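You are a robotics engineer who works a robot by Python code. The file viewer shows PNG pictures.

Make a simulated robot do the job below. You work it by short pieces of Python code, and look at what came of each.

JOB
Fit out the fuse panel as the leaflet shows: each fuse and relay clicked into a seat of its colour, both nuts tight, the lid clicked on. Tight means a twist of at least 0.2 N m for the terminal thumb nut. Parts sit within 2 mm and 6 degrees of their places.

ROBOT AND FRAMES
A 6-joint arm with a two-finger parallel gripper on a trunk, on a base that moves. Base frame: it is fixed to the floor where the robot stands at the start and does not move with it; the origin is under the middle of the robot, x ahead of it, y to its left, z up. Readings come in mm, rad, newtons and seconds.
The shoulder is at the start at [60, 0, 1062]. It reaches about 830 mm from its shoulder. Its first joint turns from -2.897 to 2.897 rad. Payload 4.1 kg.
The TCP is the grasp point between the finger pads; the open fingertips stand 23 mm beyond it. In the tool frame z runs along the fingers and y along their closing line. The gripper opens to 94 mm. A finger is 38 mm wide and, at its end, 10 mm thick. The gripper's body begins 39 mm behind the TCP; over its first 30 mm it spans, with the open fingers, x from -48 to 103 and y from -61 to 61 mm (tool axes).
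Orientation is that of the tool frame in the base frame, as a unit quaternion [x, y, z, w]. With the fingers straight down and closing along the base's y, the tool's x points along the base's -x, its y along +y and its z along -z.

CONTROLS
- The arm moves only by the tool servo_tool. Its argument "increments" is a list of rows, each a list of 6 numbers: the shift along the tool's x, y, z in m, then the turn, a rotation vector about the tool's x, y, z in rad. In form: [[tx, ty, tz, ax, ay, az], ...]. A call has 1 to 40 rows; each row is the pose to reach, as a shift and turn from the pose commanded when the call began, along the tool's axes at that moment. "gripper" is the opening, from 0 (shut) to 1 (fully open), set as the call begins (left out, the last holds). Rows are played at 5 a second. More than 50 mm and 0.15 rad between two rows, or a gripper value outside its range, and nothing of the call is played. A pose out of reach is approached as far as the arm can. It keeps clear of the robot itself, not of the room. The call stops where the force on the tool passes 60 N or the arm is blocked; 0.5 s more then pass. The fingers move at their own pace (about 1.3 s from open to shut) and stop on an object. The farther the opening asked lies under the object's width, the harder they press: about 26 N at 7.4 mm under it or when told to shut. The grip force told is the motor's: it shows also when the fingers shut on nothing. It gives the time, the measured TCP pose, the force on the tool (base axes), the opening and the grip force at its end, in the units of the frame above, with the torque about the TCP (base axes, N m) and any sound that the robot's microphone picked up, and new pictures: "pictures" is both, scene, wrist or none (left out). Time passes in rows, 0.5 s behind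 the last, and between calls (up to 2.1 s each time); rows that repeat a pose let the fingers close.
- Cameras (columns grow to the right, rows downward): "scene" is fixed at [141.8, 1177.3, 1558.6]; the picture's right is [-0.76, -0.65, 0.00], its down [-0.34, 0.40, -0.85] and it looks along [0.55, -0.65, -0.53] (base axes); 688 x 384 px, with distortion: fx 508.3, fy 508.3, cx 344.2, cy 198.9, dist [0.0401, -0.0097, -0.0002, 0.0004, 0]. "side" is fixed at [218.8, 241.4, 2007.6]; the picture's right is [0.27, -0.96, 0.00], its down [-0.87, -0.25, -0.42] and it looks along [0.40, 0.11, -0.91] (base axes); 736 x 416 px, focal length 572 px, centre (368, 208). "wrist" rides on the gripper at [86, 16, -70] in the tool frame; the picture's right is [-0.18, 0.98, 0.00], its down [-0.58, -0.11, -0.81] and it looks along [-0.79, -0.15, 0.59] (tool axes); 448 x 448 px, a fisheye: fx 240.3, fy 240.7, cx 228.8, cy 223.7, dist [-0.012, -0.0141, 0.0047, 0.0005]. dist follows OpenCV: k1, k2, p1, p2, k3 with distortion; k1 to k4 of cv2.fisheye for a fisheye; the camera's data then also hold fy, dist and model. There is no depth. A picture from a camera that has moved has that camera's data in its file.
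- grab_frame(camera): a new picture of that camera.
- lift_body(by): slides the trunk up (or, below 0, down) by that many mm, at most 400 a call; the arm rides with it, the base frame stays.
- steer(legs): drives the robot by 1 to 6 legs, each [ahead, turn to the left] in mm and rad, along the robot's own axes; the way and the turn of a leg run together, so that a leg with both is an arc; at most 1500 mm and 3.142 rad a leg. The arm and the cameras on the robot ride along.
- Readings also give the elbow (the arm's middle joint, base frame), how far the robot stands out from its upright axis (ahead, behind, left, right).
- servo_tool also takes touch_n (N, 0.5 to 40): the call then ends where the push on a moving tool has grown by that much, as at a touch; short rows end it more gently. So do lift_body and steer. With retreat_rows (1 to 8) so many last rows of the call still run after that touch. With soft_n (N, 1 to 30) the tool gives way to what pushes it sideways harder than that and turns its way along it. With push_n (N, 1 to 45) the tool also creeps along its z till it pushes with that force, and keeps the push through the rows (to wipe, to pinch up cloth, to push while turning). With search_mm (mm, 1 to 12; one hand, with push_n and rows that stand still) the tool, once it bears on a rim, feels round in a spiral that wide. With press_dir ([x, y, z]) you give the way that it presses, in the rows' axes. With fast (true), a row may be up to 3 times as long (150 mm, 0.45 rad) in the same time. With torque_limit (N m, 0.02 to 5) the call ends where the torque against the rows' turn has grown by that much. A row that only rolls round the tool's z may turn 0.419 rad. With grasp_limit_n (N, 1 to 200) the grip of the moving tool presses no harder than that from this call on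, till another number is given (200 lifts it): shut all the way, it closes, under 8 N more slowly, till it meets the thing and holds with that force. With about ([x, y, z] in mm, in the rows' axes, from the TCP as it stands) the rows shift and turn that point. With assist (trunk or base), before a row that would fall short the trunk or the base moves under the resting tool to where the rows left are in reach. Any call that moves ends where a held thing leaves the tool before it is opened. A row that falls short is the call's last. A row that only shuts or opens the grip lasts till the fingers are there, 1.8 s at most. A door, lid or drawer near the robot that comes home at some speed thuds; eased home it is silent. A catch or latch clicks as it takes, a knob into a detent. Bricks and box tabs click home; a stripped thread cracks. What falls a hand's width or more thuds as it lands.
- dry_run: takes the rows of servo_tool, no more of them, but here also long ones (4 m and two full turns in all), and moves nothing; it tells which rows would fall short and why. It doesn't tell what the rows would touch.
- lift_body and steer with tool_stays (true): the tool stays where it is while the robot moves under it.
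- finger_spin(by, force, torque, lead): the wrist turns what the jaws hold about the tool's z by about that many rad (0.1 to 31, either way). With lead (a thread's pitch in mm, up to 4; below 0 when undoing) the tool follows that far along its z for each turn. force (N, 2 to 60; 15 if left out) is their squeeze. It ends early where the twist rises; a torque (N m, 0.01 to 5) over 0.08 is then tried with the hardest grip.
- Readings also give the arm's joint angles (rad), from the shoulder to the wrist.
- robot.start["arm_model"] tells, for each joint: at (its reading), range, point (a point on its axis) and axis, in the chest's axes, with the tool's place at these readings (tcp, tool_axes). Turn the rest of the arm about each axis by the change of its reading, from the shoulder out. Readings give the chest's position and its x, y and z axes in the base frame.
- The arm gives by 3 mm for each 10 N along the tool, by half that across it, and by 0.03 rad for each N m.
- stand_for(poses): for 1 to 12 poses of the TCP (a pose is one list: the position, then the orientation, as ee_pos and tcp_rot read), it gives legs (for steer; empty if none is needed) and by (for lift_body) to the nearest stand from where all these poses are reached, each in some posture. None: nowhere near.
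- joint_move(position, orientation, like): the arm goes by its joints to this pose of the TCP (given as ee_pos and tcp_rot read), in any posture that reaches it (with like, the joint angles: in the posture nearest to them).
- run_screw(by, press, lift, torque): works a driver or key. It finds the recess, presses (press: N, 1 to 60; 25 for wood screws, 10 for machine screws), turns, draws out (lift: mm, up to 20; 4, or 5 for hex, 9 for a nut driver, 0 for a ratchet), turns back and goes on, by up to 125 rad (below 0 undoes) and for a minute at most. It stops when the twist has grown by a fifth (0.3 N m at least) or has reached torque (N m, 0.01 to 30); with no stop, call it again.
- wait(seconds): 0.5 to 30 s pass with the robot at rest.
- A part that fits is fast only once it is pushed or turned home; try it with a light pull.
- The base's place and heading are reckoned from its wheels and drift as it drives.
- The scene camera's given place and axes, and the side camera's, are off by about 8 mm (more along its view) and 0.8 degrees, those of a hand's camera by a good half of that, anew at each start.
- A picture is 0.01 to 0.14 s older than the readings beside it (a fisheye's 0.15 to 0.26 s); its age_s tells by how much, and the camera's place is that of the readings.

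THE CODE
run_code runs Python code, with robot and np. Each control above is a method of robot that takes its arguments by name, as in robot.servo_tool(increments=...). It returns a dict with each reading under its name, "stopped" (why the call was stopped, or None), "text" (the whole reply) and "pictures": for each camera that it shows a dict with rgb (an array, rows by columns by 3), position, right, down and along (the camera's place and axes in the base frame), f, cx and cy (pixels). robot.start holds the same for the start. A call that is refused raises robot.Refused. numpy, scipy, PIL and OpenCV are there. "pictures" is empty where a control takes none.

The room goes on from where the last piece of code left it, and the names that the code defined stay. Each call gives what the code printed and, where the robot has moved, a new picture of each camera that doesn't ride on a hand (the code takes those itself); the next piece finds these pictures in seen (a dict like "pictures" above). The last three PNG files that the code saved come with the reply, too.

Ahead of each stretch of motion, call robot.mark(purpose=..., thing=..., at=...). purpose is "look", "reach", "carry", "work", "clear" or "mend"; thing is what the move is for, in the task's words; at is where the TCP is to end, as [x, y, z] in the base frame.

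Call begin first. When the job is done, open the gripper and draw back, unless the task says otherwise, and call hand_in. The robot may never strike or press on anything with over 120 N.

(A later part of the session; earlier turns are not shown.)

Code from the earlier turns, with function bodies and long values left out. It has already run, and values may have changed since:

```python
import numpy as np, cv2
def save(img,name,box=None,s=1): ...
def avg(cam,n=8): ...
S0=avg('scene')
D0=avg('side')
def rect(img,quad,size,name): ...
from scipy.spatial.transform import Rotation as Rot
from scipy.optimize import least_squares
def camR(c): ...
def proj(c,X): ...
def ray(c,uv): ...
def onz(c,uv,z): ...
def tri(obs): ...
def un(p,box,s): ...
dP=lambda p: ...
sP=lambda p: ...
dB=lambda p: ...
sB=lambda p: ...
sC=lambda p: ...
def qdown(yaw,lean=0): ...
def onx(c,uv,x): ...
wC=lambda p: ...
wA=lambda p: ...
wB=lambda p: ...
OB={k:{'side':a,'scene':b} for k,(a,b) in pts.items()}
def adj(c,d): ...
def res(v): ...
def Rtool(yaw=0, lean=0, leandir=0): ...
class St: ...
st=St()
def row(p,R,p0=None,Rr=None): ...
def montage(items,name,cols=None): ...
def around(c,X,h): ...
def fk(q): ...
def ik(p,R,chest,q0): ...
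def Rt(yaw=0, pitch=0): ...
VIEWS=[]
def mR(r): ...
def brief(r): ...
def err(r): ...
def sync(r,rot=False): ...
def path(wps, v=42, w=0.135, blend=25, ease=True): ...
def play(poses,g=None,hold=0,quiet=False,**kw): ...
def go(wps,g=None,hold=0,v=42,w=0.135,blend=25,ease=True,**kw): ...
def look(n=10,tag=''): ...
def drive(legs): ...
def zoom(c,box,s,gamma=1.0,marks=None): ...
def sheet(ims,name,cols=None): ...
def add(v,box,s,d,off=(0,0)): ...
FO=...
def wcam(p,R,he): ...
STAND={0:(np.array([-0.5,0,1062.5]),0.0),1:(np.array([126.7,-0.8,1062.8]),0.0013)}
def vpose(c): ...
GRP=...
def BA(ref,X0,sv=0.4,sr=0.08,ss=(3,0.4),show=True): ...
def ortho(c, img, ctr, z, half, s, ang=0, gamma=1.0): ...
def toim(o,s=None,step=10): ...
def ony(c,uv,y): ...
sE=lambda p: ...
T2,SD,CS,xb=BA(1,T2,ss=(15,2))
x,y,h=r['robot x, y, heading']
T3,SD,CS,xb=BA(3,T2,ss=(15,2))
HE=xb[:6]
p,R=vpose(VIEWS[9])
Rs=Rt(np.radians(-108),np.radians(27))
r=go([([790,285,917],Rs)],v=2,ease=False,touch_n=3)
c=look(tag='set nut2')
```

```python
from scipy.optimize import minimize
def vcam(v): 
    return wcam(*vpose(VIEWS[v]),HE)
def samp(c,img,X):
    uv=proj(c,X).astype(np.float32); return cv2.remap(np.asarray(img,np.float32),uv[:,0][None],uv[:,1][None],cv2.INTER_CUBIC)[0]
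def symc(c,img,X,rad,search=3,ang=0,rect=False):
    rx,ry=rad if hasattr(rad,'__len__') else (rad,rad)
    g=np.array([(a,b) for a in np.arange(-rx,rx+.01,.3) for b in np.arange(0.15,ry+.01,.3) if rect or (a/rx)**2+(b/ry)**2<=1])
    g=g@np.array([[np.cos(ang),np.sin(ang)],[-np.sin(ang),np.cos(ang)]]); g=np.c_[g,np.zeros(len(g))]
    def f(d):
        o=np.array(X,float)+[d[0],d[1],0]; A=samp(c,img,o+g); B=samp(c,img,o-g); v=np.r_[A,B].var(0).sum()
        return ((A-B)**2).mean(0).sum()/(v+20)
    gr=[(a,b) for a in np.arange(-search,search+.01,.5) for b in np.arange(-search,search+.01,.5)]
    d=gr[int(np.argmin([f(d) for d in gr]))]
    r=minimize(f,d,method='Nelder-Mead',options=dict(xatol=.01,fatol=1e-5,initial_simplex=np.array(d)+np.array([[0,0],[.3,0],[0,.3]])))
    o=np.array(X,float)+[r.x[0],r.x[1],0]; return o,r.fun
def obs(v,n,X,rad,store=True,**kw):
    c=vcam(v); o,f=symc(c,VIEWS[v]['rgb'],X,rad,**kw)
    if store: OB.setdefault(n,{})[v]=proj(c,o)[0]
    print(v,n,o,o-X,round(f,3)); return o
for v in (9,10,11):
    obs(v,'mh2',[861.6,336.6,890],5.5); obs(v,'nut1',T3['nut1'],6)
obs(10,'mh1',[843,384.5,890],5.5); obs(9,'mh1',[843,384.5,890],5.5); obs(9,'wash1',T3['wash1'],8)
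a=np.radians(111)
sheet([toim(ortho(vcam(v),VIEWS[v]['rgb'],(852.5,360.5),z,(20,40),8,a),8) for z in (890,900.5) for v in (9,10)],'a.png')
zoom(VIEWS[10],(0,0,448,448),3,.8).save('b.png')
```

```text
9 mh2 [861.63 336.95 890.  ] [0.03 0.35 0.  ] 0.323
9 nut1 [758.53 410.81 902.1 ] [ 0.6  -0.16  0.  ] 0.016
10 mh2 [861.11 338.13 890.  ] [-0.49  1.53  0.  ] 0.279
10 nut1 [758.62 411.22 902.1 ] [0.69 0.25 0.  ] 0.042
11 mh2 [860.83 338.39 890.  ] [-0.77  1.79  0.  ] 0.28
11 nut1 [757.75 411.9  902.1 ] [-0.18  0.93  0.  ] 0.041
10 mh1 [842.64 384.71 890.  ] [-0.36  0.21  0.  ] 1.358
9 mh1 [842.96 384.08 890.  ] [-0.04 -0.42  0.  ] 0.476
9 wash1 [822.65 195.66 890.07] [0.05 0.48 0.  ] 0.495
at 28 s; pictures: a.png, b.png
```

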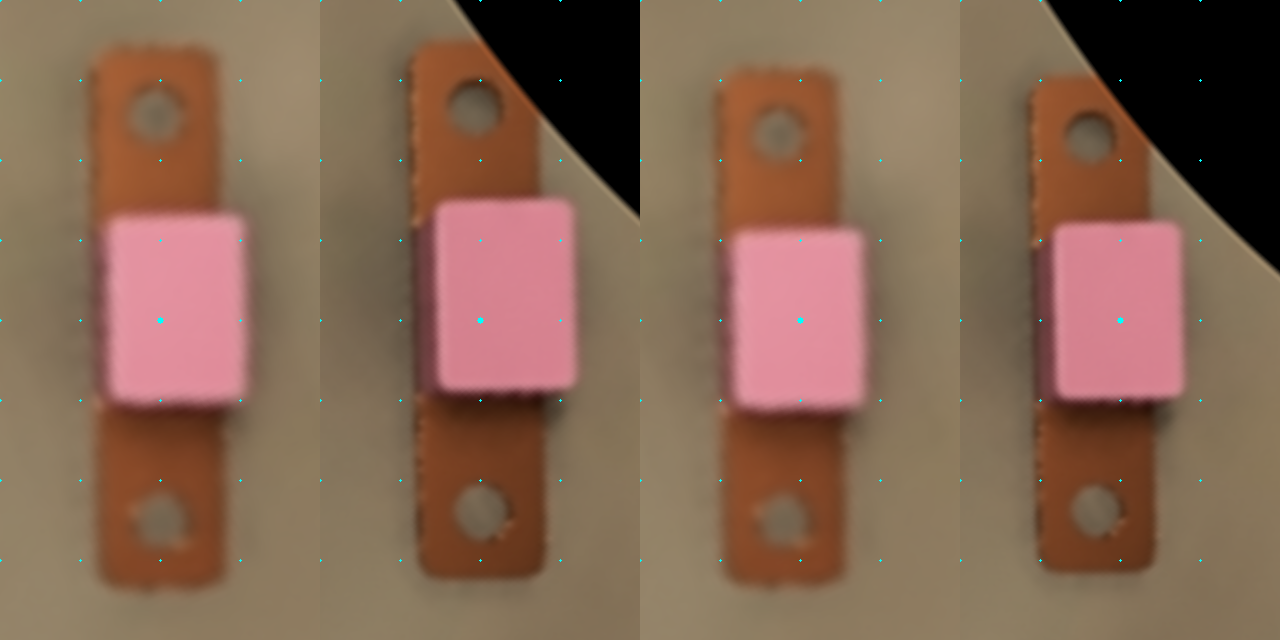

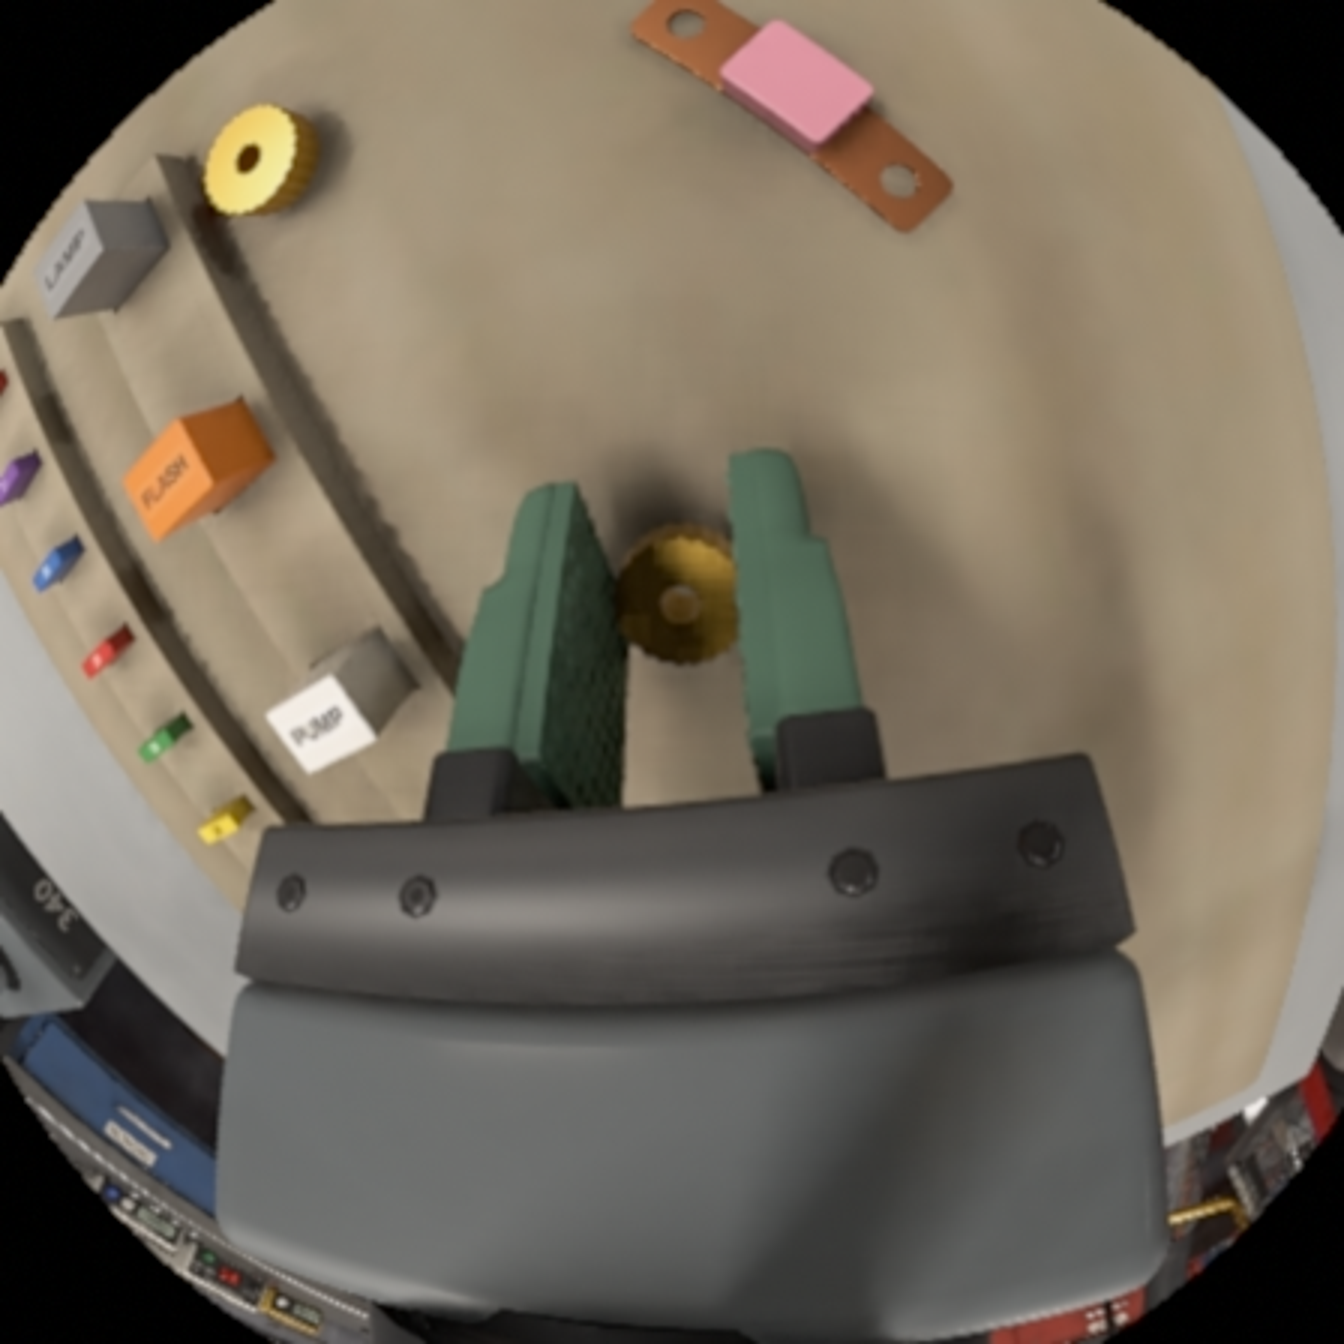

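```python
OB['mh1'].pop(10)
def Rg(yaw,pitch=0,roll=0): return Rt(yaw,pitch)@Rot.from_euler('x',roll).as_matrix()
Rm=Rg(np.radians(-68.2),0,np.radians(-2.5))
pg=np.array([852.2,360.9,896.0])-Rm@[0,0,19]
robot.mark(purpose='clear',thing='far terminal thumb nut',at=list(st.p+[0,0,25]))
r=play([(st.p,st.R)],g=36,quiet=True)
robot.mark(purpose='reach',thing='main fuse',at=list(pg))
ps=path([(st.p+[0,0,28],st.R),(pg+[0,0,32],Rm)],blend=12,v=35)
print(robot.dry_run(increments=[row(p,R) for p,R in ps]+[row(pg,Rm)])['text'])
r=play(ps)
c=look(tag='pre main'); print(vpose(c)[0],st.p); zoom(c,(0,0,448,448),3,.8).save('a.png')
v=len(VIEWS)-1
sheet([toim(ortho(vcam(v),VIEWS[v]['rgb'],(852.2,360.9),z,(20,40),8,np.radians(111.8)),8) for z in (890,900.5)],'b.png')
```

```text
every row is in reach
time_s: 30.8 | ee_pos: [849.7, 361.7, 945.9] | wrist_force: [-0.1, 0.3, 0.4] | torque: [0.02, -0.01, -0.03] | grip_width: 35.6 | gripper_force: 0.0 | joint angles: [-0.049, 1.175, 0.0, 0.578, 0.012, 1.349, 1.229] | joints allow a turn about the tool's z of: [1.745, -4.189] | robot x, y, heading: [145.4, 331.2, -0.009]
   err [-1.73  1.11 -1.08] [-0.25  0.06  0.21]
view 12 pre main cam in tool [ 83.36  18.06 -70.72]
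[851.17 360.5  947.15] [851.43 360.59 946.98]
at 31 s; pictures: scene, side, a.png, b.png
```

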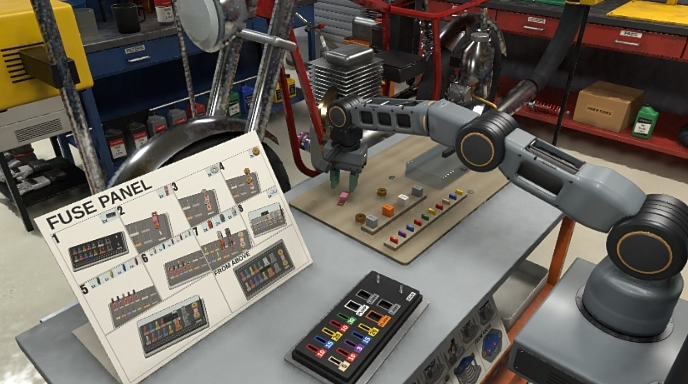

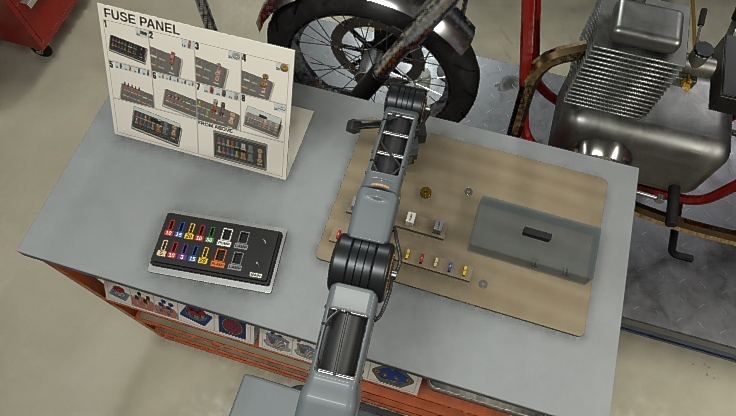

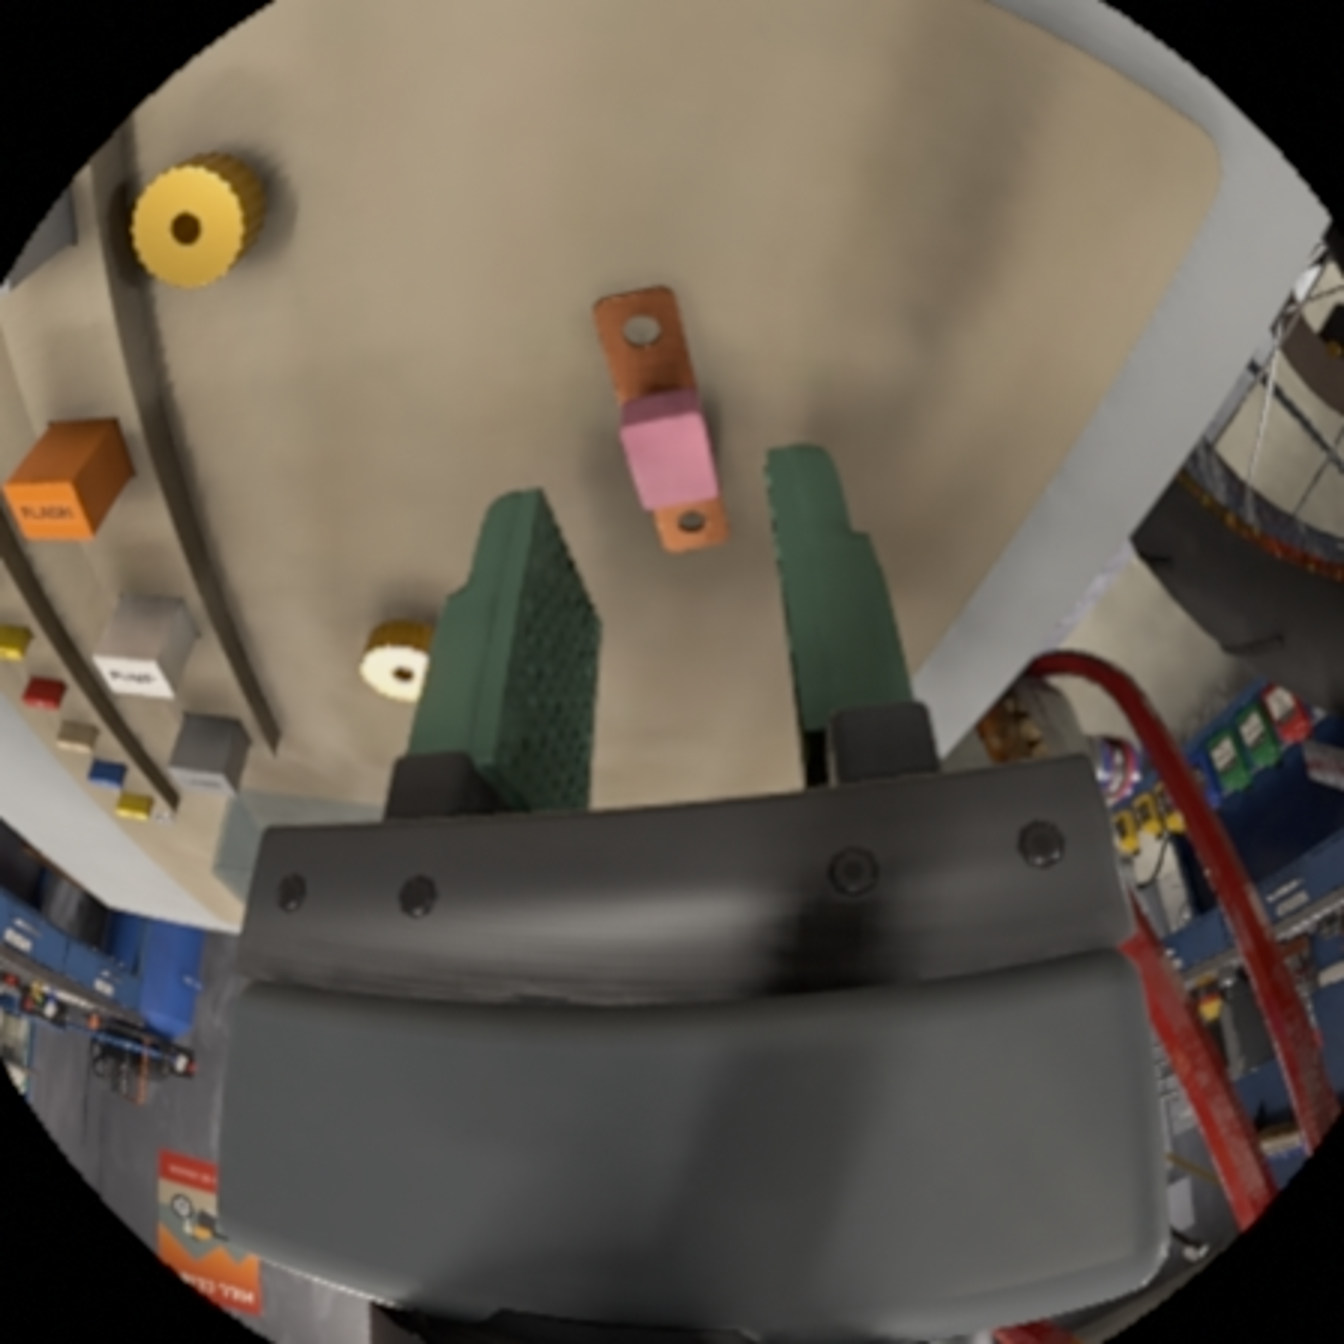

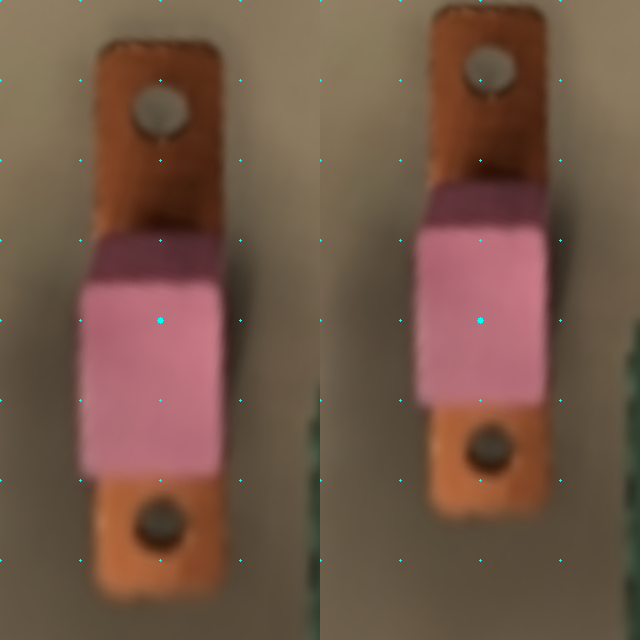

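```python
obs(12,'mh1',[842.6,384.6,890],5.0); obs(12,'mh2',[861.6,337.4,890],4.5); obs(12,'nut1',T3['nut1'],6)
pg=np.array([852.0,361.2,896.0])-Rm@[0,0,19]
r=go([(pg,Rm)],g=28,v=20)
c=look(tag='at main'); v=len(VIEWS)-1; print(vpose(c)[0],st.p)
sheet([toim(ortho(vcam(v),VIEWS[v]['rgb'],(852.2,360.9),z,(20,40),8,np.radians(111.8),.7),8) for z in (890,900.5)]+[zoom(c,(170,120,290,250),5,.7)],'b.png')
```

```text
12 mh1 [842.6  385.56 890.  ] [0.   0.96 0.  ] 0.714
12 mh2 [862.05 337.05 890.  ] [ 0.45 -0.35  0.  ] 0.325
12 nut1 [757.71 410.79 902.1 ] [-0.23 -0.18  0.  ] 0.084
time_s: 31.8 | ee_pos: [849.1, 362.7, 915.0] | wrist_force: [-0.1, 0.5, -0.1] | torque: [0.02, 0.02, 0.05] | grip_width: 27.7 | gripper_force: 0.1 | joint angles: [-0.051, 1.199, 0.0, 0.628, 0.012, 1.278, 1.23] | joints allow a turn about the tool's z of: [1.745, -4.189] | robot x, y, heading: [145.4, 331.2, -0.009]
   err [-2.13  1.81  0.02] [-0.25  0.06  0.21]
view 13 at main cam in tool [ 84.42  16.77 -70.88]
[849.78 361.7  914.96] [851.23 360.89 914.98]
at 32 s; pictures: scene, side, b.png
```

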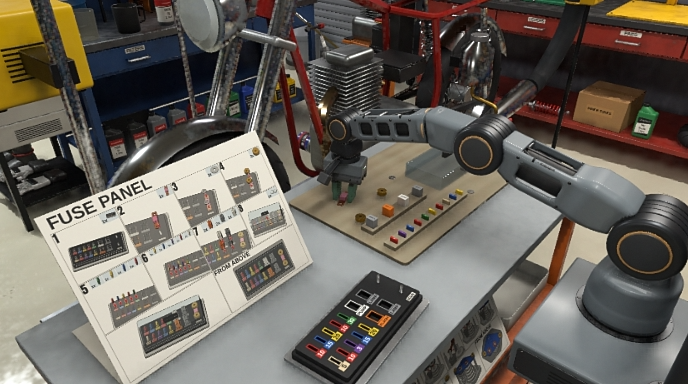

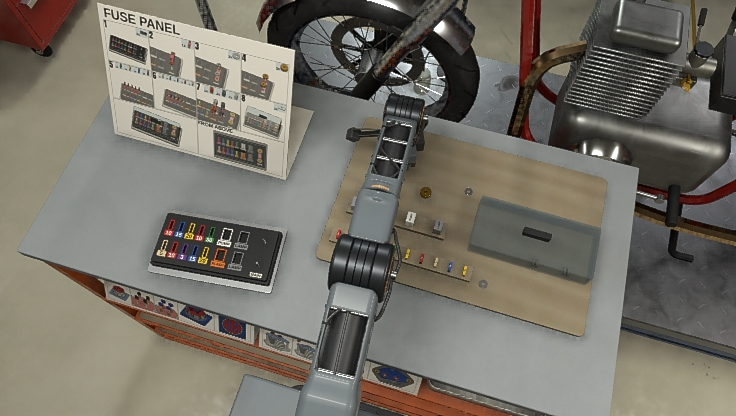

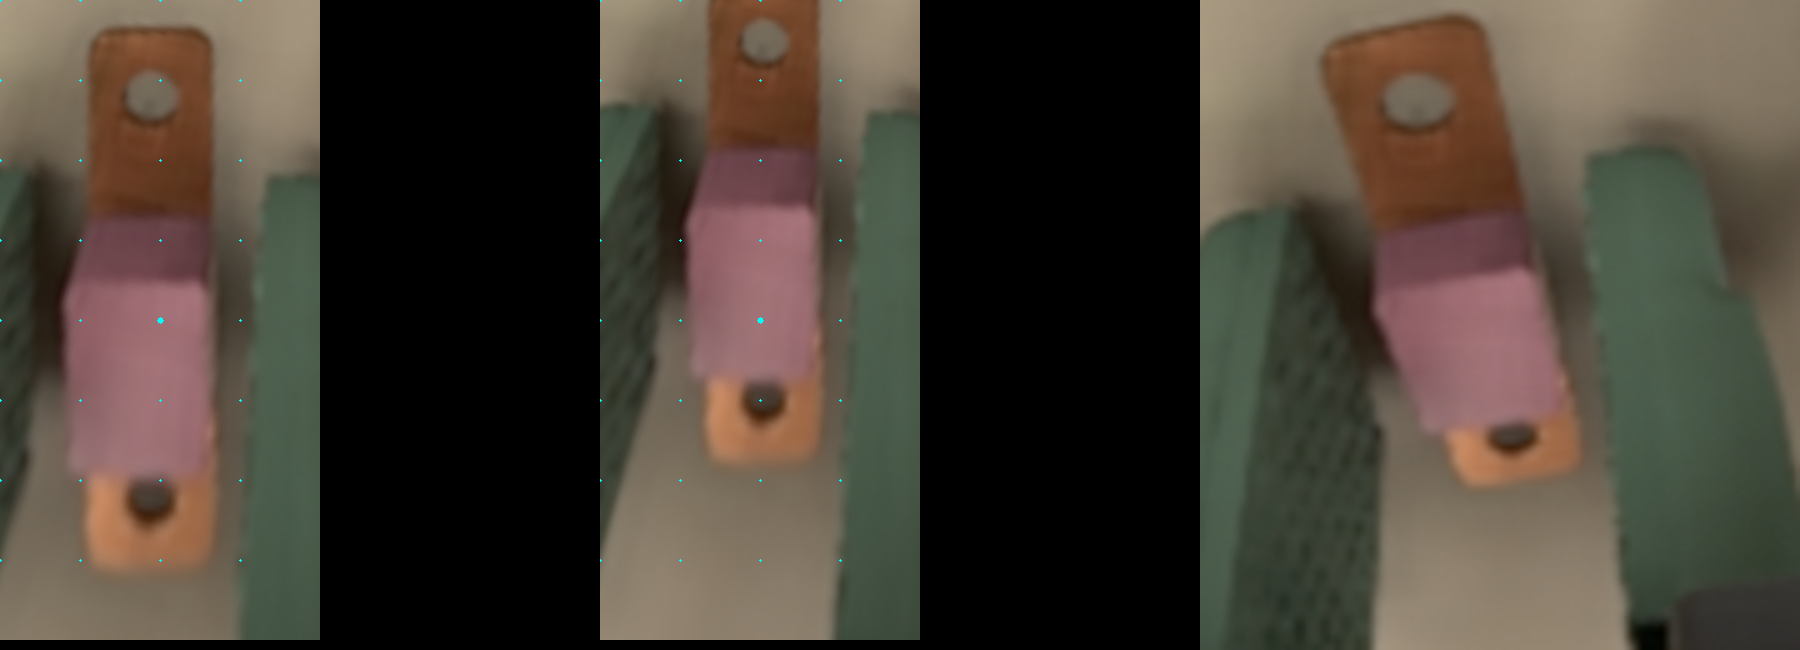

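```python
r=play([(st.p,st.R)],g=0)
c=look(tag='grip main'); v=len(VIEWS)-1; print(vpose(c)[0],st.p)
for w in (12,13,14): obs(w,'nut1',T3['nut1'],6,store=False)
sheet([zoom(VIEWS[13],(0,40,300,280),3,.7),zoom(c,(0,40,300,280),3,.7)],'b.png')
```

```text
time_s: 32.6 | ee_pos: [849.2, 362.8, 915.0] | wrist_force: [-0.6, -0.2, 0.3] | mean force: [0.05, 0.06, 0.06] | torque: [0.0, -0.01, -0.04] | grip_width: 15.0 | gripper_force: 26.3 | joint angles: [-0.051, 1.199, 0.0, 0.627, 0.012, 1.278, 1.23] | joints allow a turn about the tool's z of: [1.745, -4.189] | robot x, y, heading: [145.4, 331.2, -0.009]
   err [-2.03  1.91  0.02] [-0.25  0.06  0.21]
view 14 grip main cam in tool [ 84.33  16.73 -70.88]
[850.   361.71 915.3 ] [851.23 360.89 914.98]
12 nut1 [757.71 410.79 902.1 ] [-0.23 -0.18  0.  ] 0.084
13 nut1 [758.69 411.75 902.1 ] [0.76 0.78 0.  ] 0.071
14 nut1 [757.54 411.15 902.1 ] [-0.39  0.19  0.  ] 0.057
at 33 s; pictures: scene, side, b.png
```

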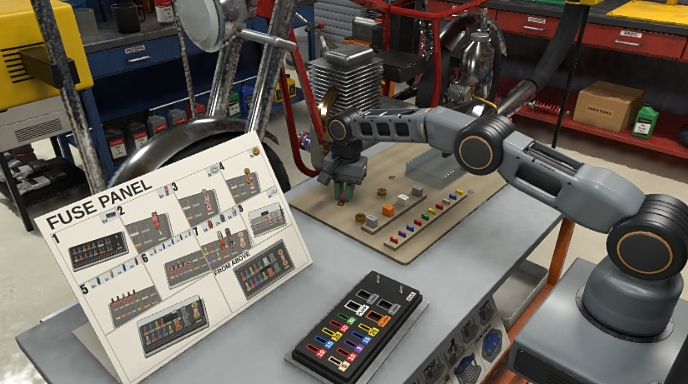

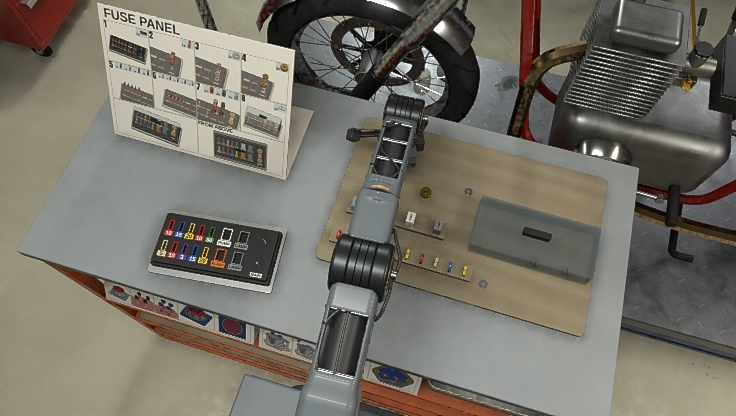

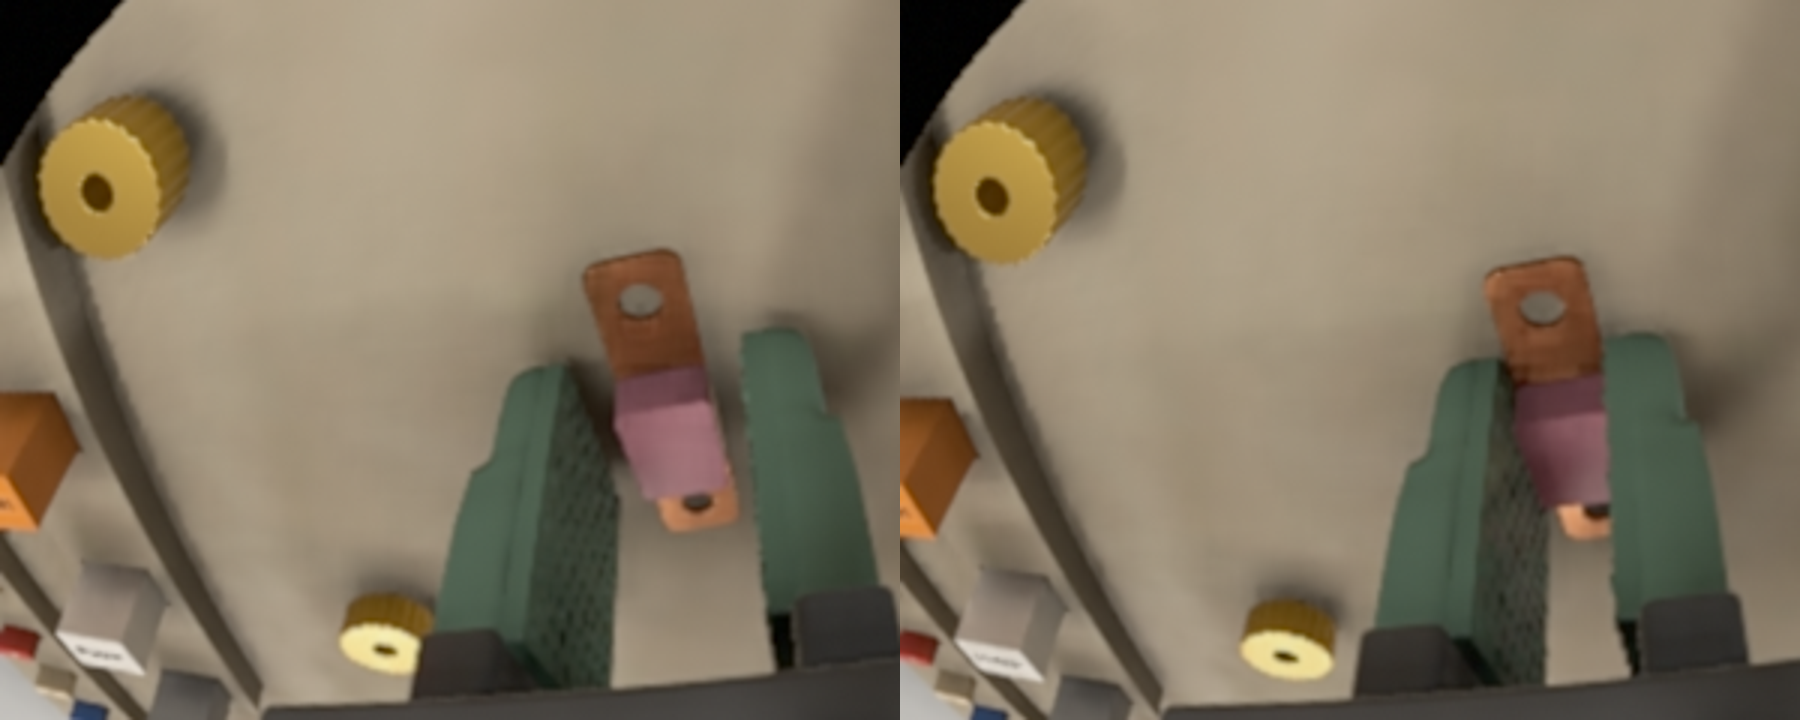

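```python
YAWP=np.radians(6.0)
Rp=Rt(YAWP)
robot.mark(purpose='carry',thing='main fuse',at=[555,573.5,937])
r=go([(st.p+[-8,0,50],Rm),([566,545,990],Rp)],hold=1)
c=look(tag='pre studs'); v=len(VIEWS)-1; print(vpose(c)[0],st.p); zoom(c,(0,0,448,448),3,.8).save('a.png')
```

```text
time_s: 35.9 | ee_pos: [564.4, 544.4, 991.4] | wrist_force: [0.1, 0.9, 0.0] | torque: [-0.02, -0.01, 0.01] | grip_width: 14.9 | gripper_force: 25.9 | joint angles: [-0.543, 0.318, 0.0, 1.92, 0.002, 0.906, 0.429] | joints allow a turn about the tool's z of: [2.443, -3.316] | robot x, y, heading: [145.4, 331.2, -0.009]
   err [-1.6 -0.6  1.4] [-0.01  0.11  0.07]
view 15 pre studs cam in tool [ 85.59  17.35 -70.43]
[564.7  545.18 990.76] [566. 545. 990.]
at 36 s; pictures: scene, side, a.png
```

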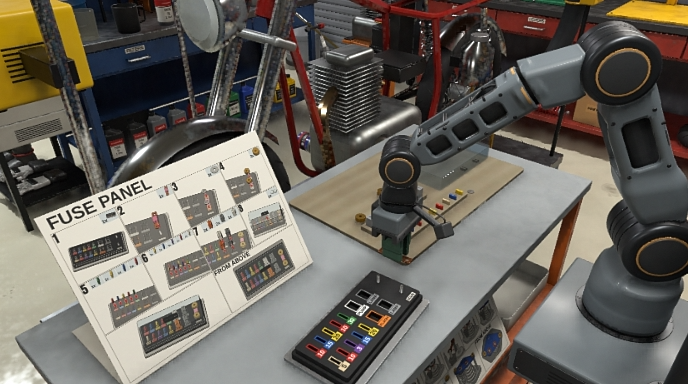

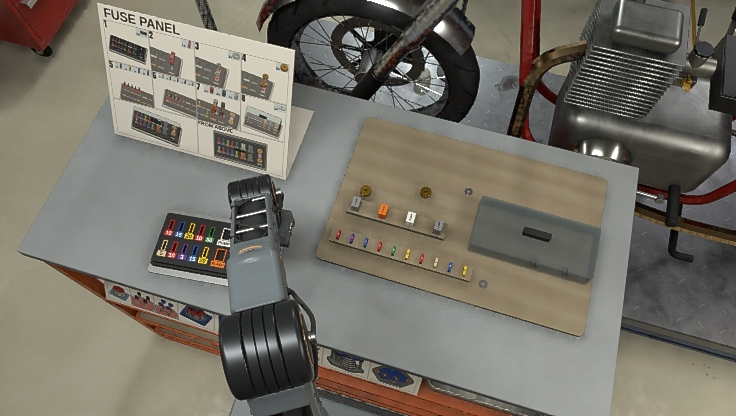

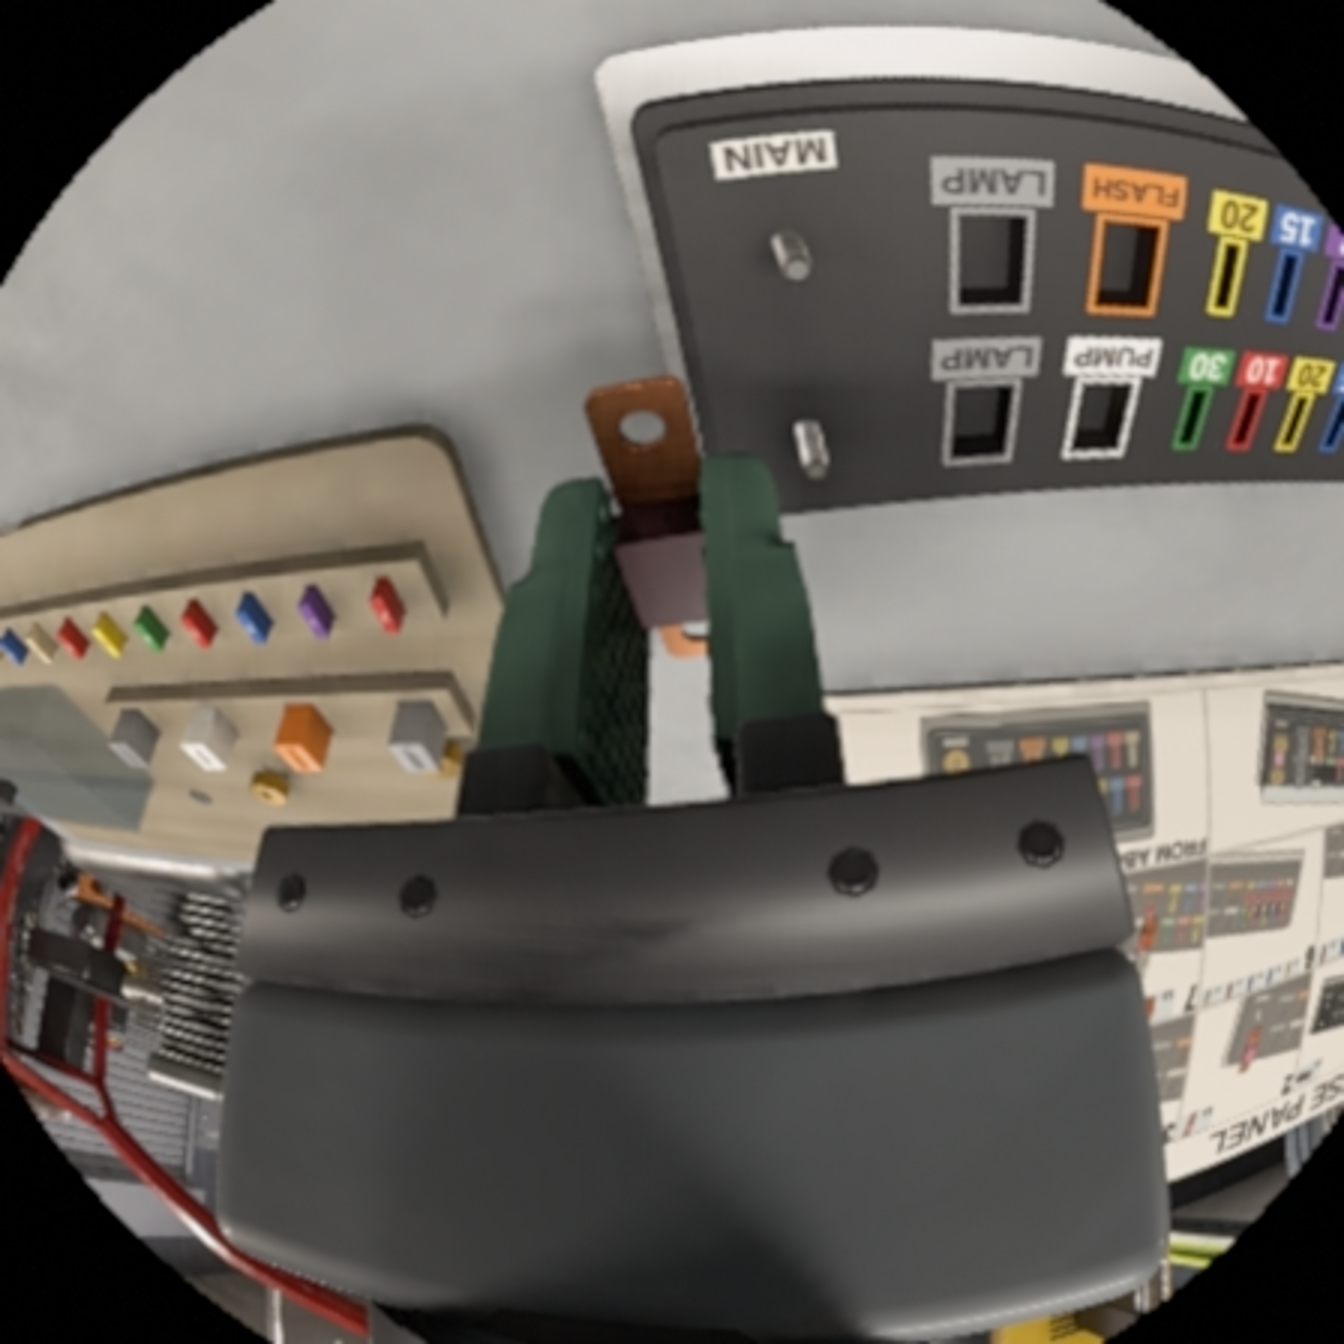

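```python
v=15
toim(ortho(vcam(v),VIEWS[v]['rgb'],(552,640),911.8,(100,65),7,YAWP,.8),7).save('a.png')
sheet([zoom(VIEWS[v],(245,65,285,105),16,.8),zoom(VIEWS[v],(250,130,290,170),16,.8),zoom(VIEWS[v],(190,120,240,160),14,.8),zoom(VIEWS[v],(205,190,255,230),14,.8)],'b.png',2)
```

```text
at 36 s; pictures: a.png, b.png
```

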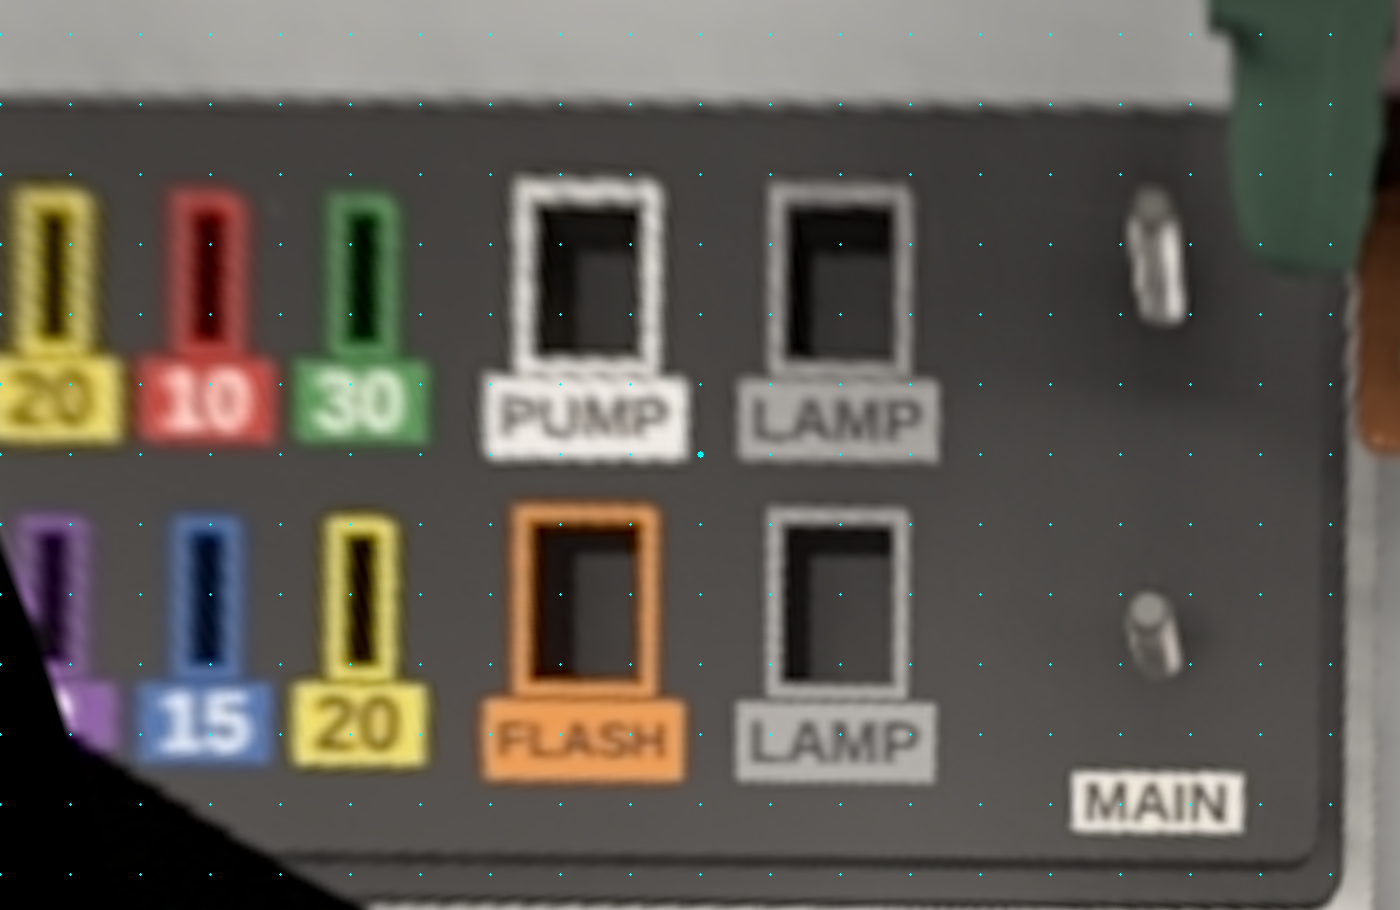

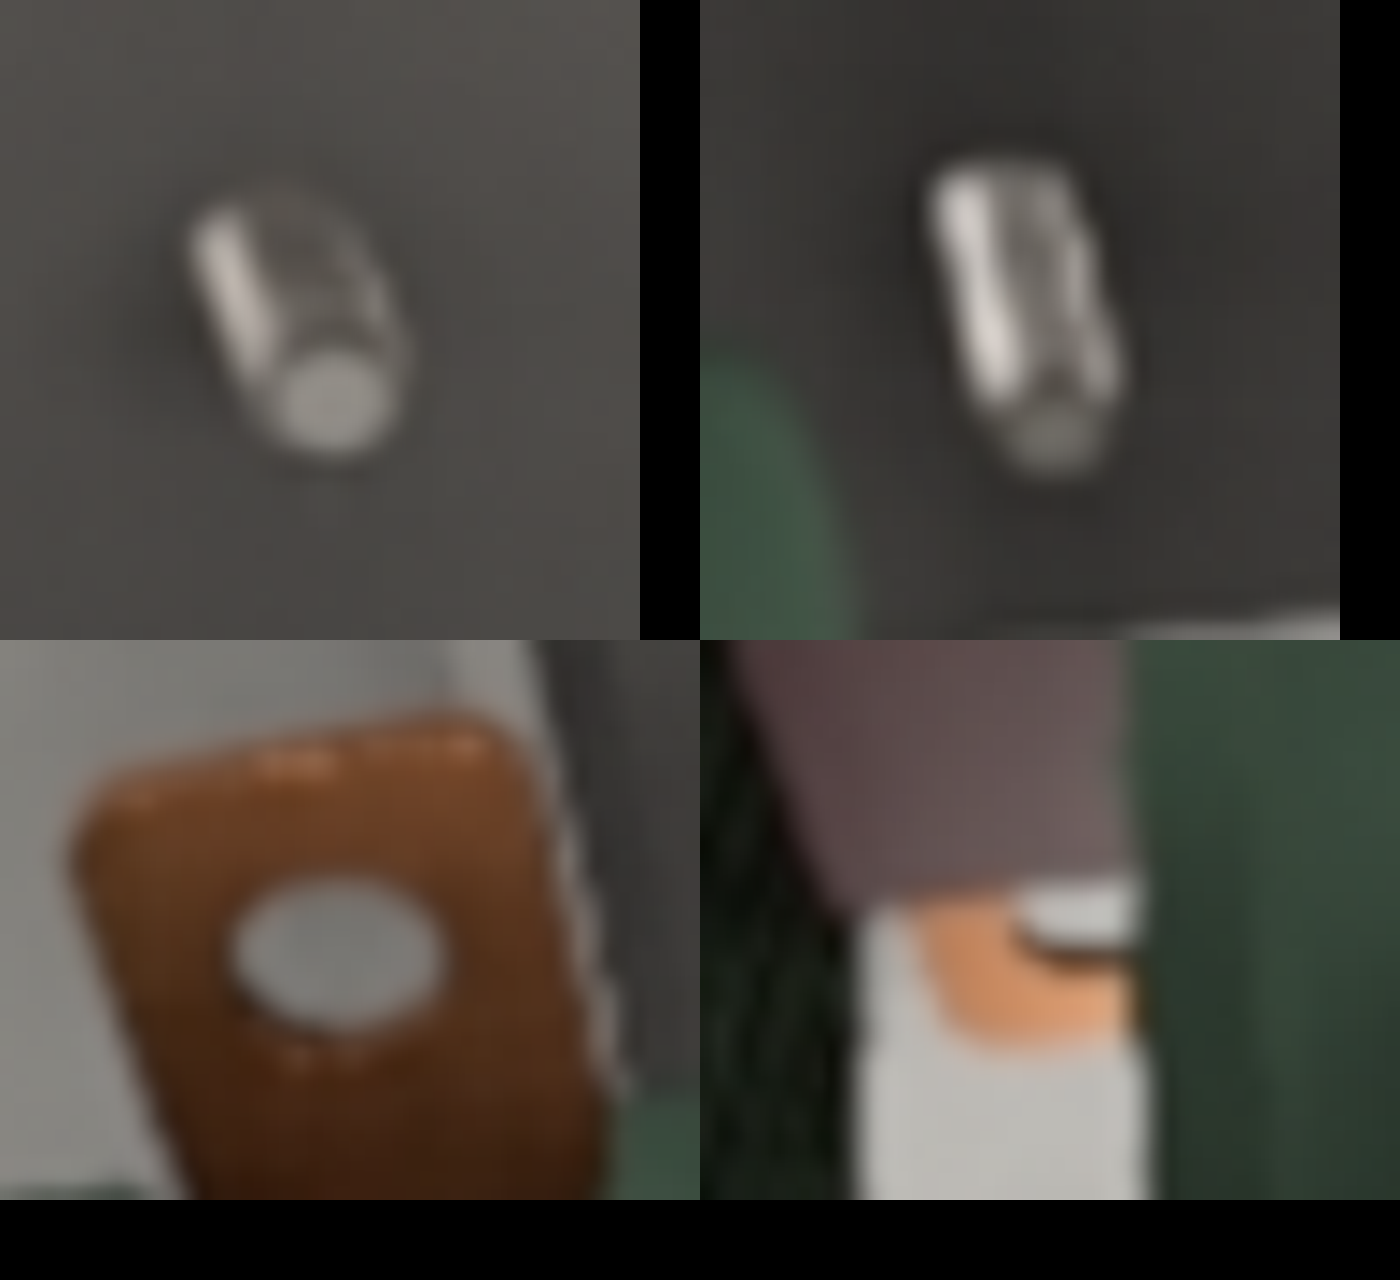

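```python
add(15,(245,65),16,{'studf_top':(334,401)}); add(15,(250,130),16,{'studb_top':(1053-700,432)})
def fromortho(ctr,z,half,s,ang,px):
    hx,hy=half if hasattr(half,'__len__') else (half,half)
    A=(px[0]+.5)/s-hx; B=(px[1]+.5)/s-hy; up=np.array([np.cos(ang),np.sin(ang)]); rt=np.array([np.sin(ang),-np.cos(ang)])
    return np.r_[np.array(ctr[:2])+A*rt-B*up,z]
for n,px in {'b20':(54,271),'b10b':(208,275),'b30':(363,278),'pump':(588,279),'lampb':(840,282),'f15':(207,598),'f20':(361,600),'flash':(586,600),'lampf':(837,604)}.items():
    OB[n][15]=proj(vcam(15),fromortho((552,640),911.8,(100,65),7,YAWP,px))[0]
obs(14,'nut1',T3['nut1'],6)
T3['nut2b']=np.array([789,283,902.]); 
for n in ('studf_bot','studb_bot'): OB.pop(n,None)
GRP[0]+=['pump','lampb','flash','lampf']; GRP.append(['studf_top','studb_top']); GRP.append(['mh1','mh2'])
SV={2:2.5,3:3,7:2.5,10:1.5,12:2.5,13:3}
import inspect
def BA(ref,X0,sv=0.35,sr=0.06,ss=(15,2),show=True,use=None):
    ok=lambda k: isinstance(k,str) or use is None or k in use
    names=[n for n in OB if sum(ok(k) for k in OB[n])>=2]; vs=sorted({k for n in names for k in OB[n] if not isinstance(k,str) and ok(k)}); stands=sorted({VIEWS[v]['stand'] for v in vs})
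    base={v:vpose(VIEWS[v]) for v in vs}; nv=len(vs); ns=len(stands); o1=21; o2=o1+3*ns; o3=o2+6*nv
    wv=np.array([SV.get(v,1) for v in vs])[:,None]
    def cams(x):
        cs={'side':adj(D0,x[6:12]),'scene':adj(S0,x[12:18])}
        for i,v in enumerate(vs):
            p,R=base[v]; s=x[o1+3*stands.index(VIEWS[v]['stand']):][:3]; o=STAND[VIEWS[v]['stand']][0]; Rs=Rot.from_euler('z',s[2]).as_matrix(); d=x[o2+6*i:o2+6*i+6]
            cs[v]=wcam(o+Rs@(p-o)+[s[0],s[1],0]+d[:3],Rot.from_rotvec(d[3:]).as_matrix()@Rs@R,x[:6])
        return cs
    by={}
    for j,n in enumerate(names):
        for k,uv in OB[n].items():
            if ok(k): by.setdefault(k,[]).append((j,uv))
    by={k:(np.array([a for a,b in l]),np.array([b for a,b in l])) for k,l in by.items()}
    gi=[[names.index(n) for n in g if n in names] for g in GRP]
    def res(x):
        cs=cams(x); X=x[o3:].reshape(-1,3); r=[]
        for k,(j,uv) in by.items(): r.append(((proj(cs[k],X[j])-uv)/(0.35 if isinstance(k,str) else 0.3)).ravel())
        c0=wcam(np.zeros(3),np.eye(3),x[:6])
        r.append(((proj(c0,[[sx*(19+x[18]),sy*(g/2+x[19]),23+x[20]] for g,sx,sy,uv,s in FO])-np.array([f[3] for f in FO]))/np.array([f[4] for f in FO])[:,None]).ravel())
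        r+=[x[:3]/3,x[3:6]/np.radians(.4),x[6:9]/6,x[9:12]/np.radians(.55),x[12:15]/6,x[15:18]/np.radians(.55),x[18:21]/[1,.5,.7]]
        for i,s in enumerate(stands): r.append(x[o1+3*i:o1+3*i+3]/(np.array([.01,.01,1e-5]) if s==ref else np.array([ss[0],ss[0],np.radians(ss[1])])))
        d=x[o2:o3].reshape(-1,6); r+=[(d[:,:3]/sv/wv).ravel(),(d[:,3:]/np.radians(sr)/wv).ravel()]
        for g in gi:
            if len(g)>1: z=X[g,2]; r.append((z-z.mean())/.15)
        return np.concatenate(r)
    x0=np.r_[np.zeros(o3),np.concatenate([X0[n] for n in names])]; x0[:6]=HE
    r=least_squares(res,x0,x_scale='jac',max_nfev=8)
    r=least_squares(res,r.x,x_scale='jac',loss='soft_l1',f_scale=2,max_nfev=8); x=r.x
    sd=np.sqrt(np.diag(np.linalg.inv(r.jac.T@r.jac)))
    X=dict(X0); X.update(zip(names,x[o3:].reshape(-1,3))); SD=dict(zip(names,sd[o3:].reshape(-1,3))); cs=cams(x)
    if show:
        print('cost',r.cost,len(r.fun)); print('he',x[:3],np.degrees(x[3:6]),'sd',sd[:3],np.degrees(sd[3:6]),'finger',x[18:21])
        for v,d in zip(vs,x[o2:o3].reshape(-1,6)*[1,1,1,57.3,57.3,57.3]): print('  v',v,d)
        for n in names:
            for k,uv in OB[n].items():
                if not ok(k): continue
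                e=proj(cs[k],X[n])[0]-uv
                if np.abs(e).max()>0.9: print('  resid',n,k,e)
    return X,SD,cs,x
FO+=[(15.0+1.0,1,1,un((702,459),(0,0),3),.7)][:0]
T3,SD,CS,xb=BA(3,T3); HE=xb[:6]
for n in ['studf_top','studb_top','lampf','lampb','b10','f5','wash1','wash2','mh1','mh2','nut1']: print(n,T3[n],SD[n])
def tcam(): return wcam(np.zeros(3),np.eye(3),HE)
for z in (24.5,25.5,26.5): print(z,onz(tcam(),un((339,315),(190,120),14),z))
sheet([toim(ortho(tcam(),VIEWS[15]['rgb'],(0,0),z,(20,40),8,0,.7),8) for z in (25.3,14.7)],'a.png')
```

```text
14 nut1 [757.54 411.15 902.1 ] [-0.39  0.19  0.  ] 0.057
cost 65.51034315629047 387
he [1.67 2.12 0.03] [-0.58 -0.61  0.27] sd [0.52 0.23 0.81] [0.08 0.09 0.1 ] finger [-0.71  0.83 -0.53]
  v 0 [ 0.01  0.    0.   -0.01 -0.   -0.  ]
  v 1 [ 0.04  0.15  0.07  0.06 -0.02  0.02]
  v 2 [ 0.17 -0.7   0.9  -0.02  0.    0.19]
  v 7 [-0.38 -0.22 -0.86 -0.02  0.05 -0.21]
  v 8 [ 0.    0.   -1.04 -0.01  0.02 -0.  ]
  v 9 [-0.34  0.57  0.35  0.03  0.01  0.04]
  v 10 [-0.14 -0.43  0.86  0.03  0.    0.01]
  v 11 [ 0.25 -0.55  0.21  0.   -0.01 -0.01]
  v 12 [-0.28  0.1  -0.67  0.05  0.02 -0.11]
  v 14 [ 0.12  0.14 -0.17 -0.   -0.01 -0.01]
  v 15 [ 0.01 -0.04 -0.06 -0.01 -0.    0.01]
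studf_top [529.42 571.61 929.82] [0.59 0.42 1.1 ]
studb_top [579.91 576.42 929.81] [0.74 0.43 1.09]
lampf [532.53 617.81 913.02] [0.59 0.51 0.97]
lampb [578.11 622.15 913.  ] [0.64 0.52 0.97]
b10 [562.65 777.34 913.01] [0.94 0.94 0.97]
f5 [517.84 772.67 913.01] [0.92 0.94 0.97]
wash1 [822.1  195.89 890.53] [0.48 0.54 0.88]
wash2 [625.09 124.21 890.55] [0.74 0.72 0.89]
mh1 [842.49 385.37 889.68] [0.34 0.45 0.85]
mh2 [861.43 337.58 889.83] [0.35 0.42 0.85]
nut1 [757.78 411.39 902.58] [0.34 0.42 0.75]
24.5 [24.9   0.01 24.5 ]
25.5 [24.24 -0.19 25.5 ]
26.5 [23.57 -0.38 26.5 ]
at 36 s; pictures: a.png
```

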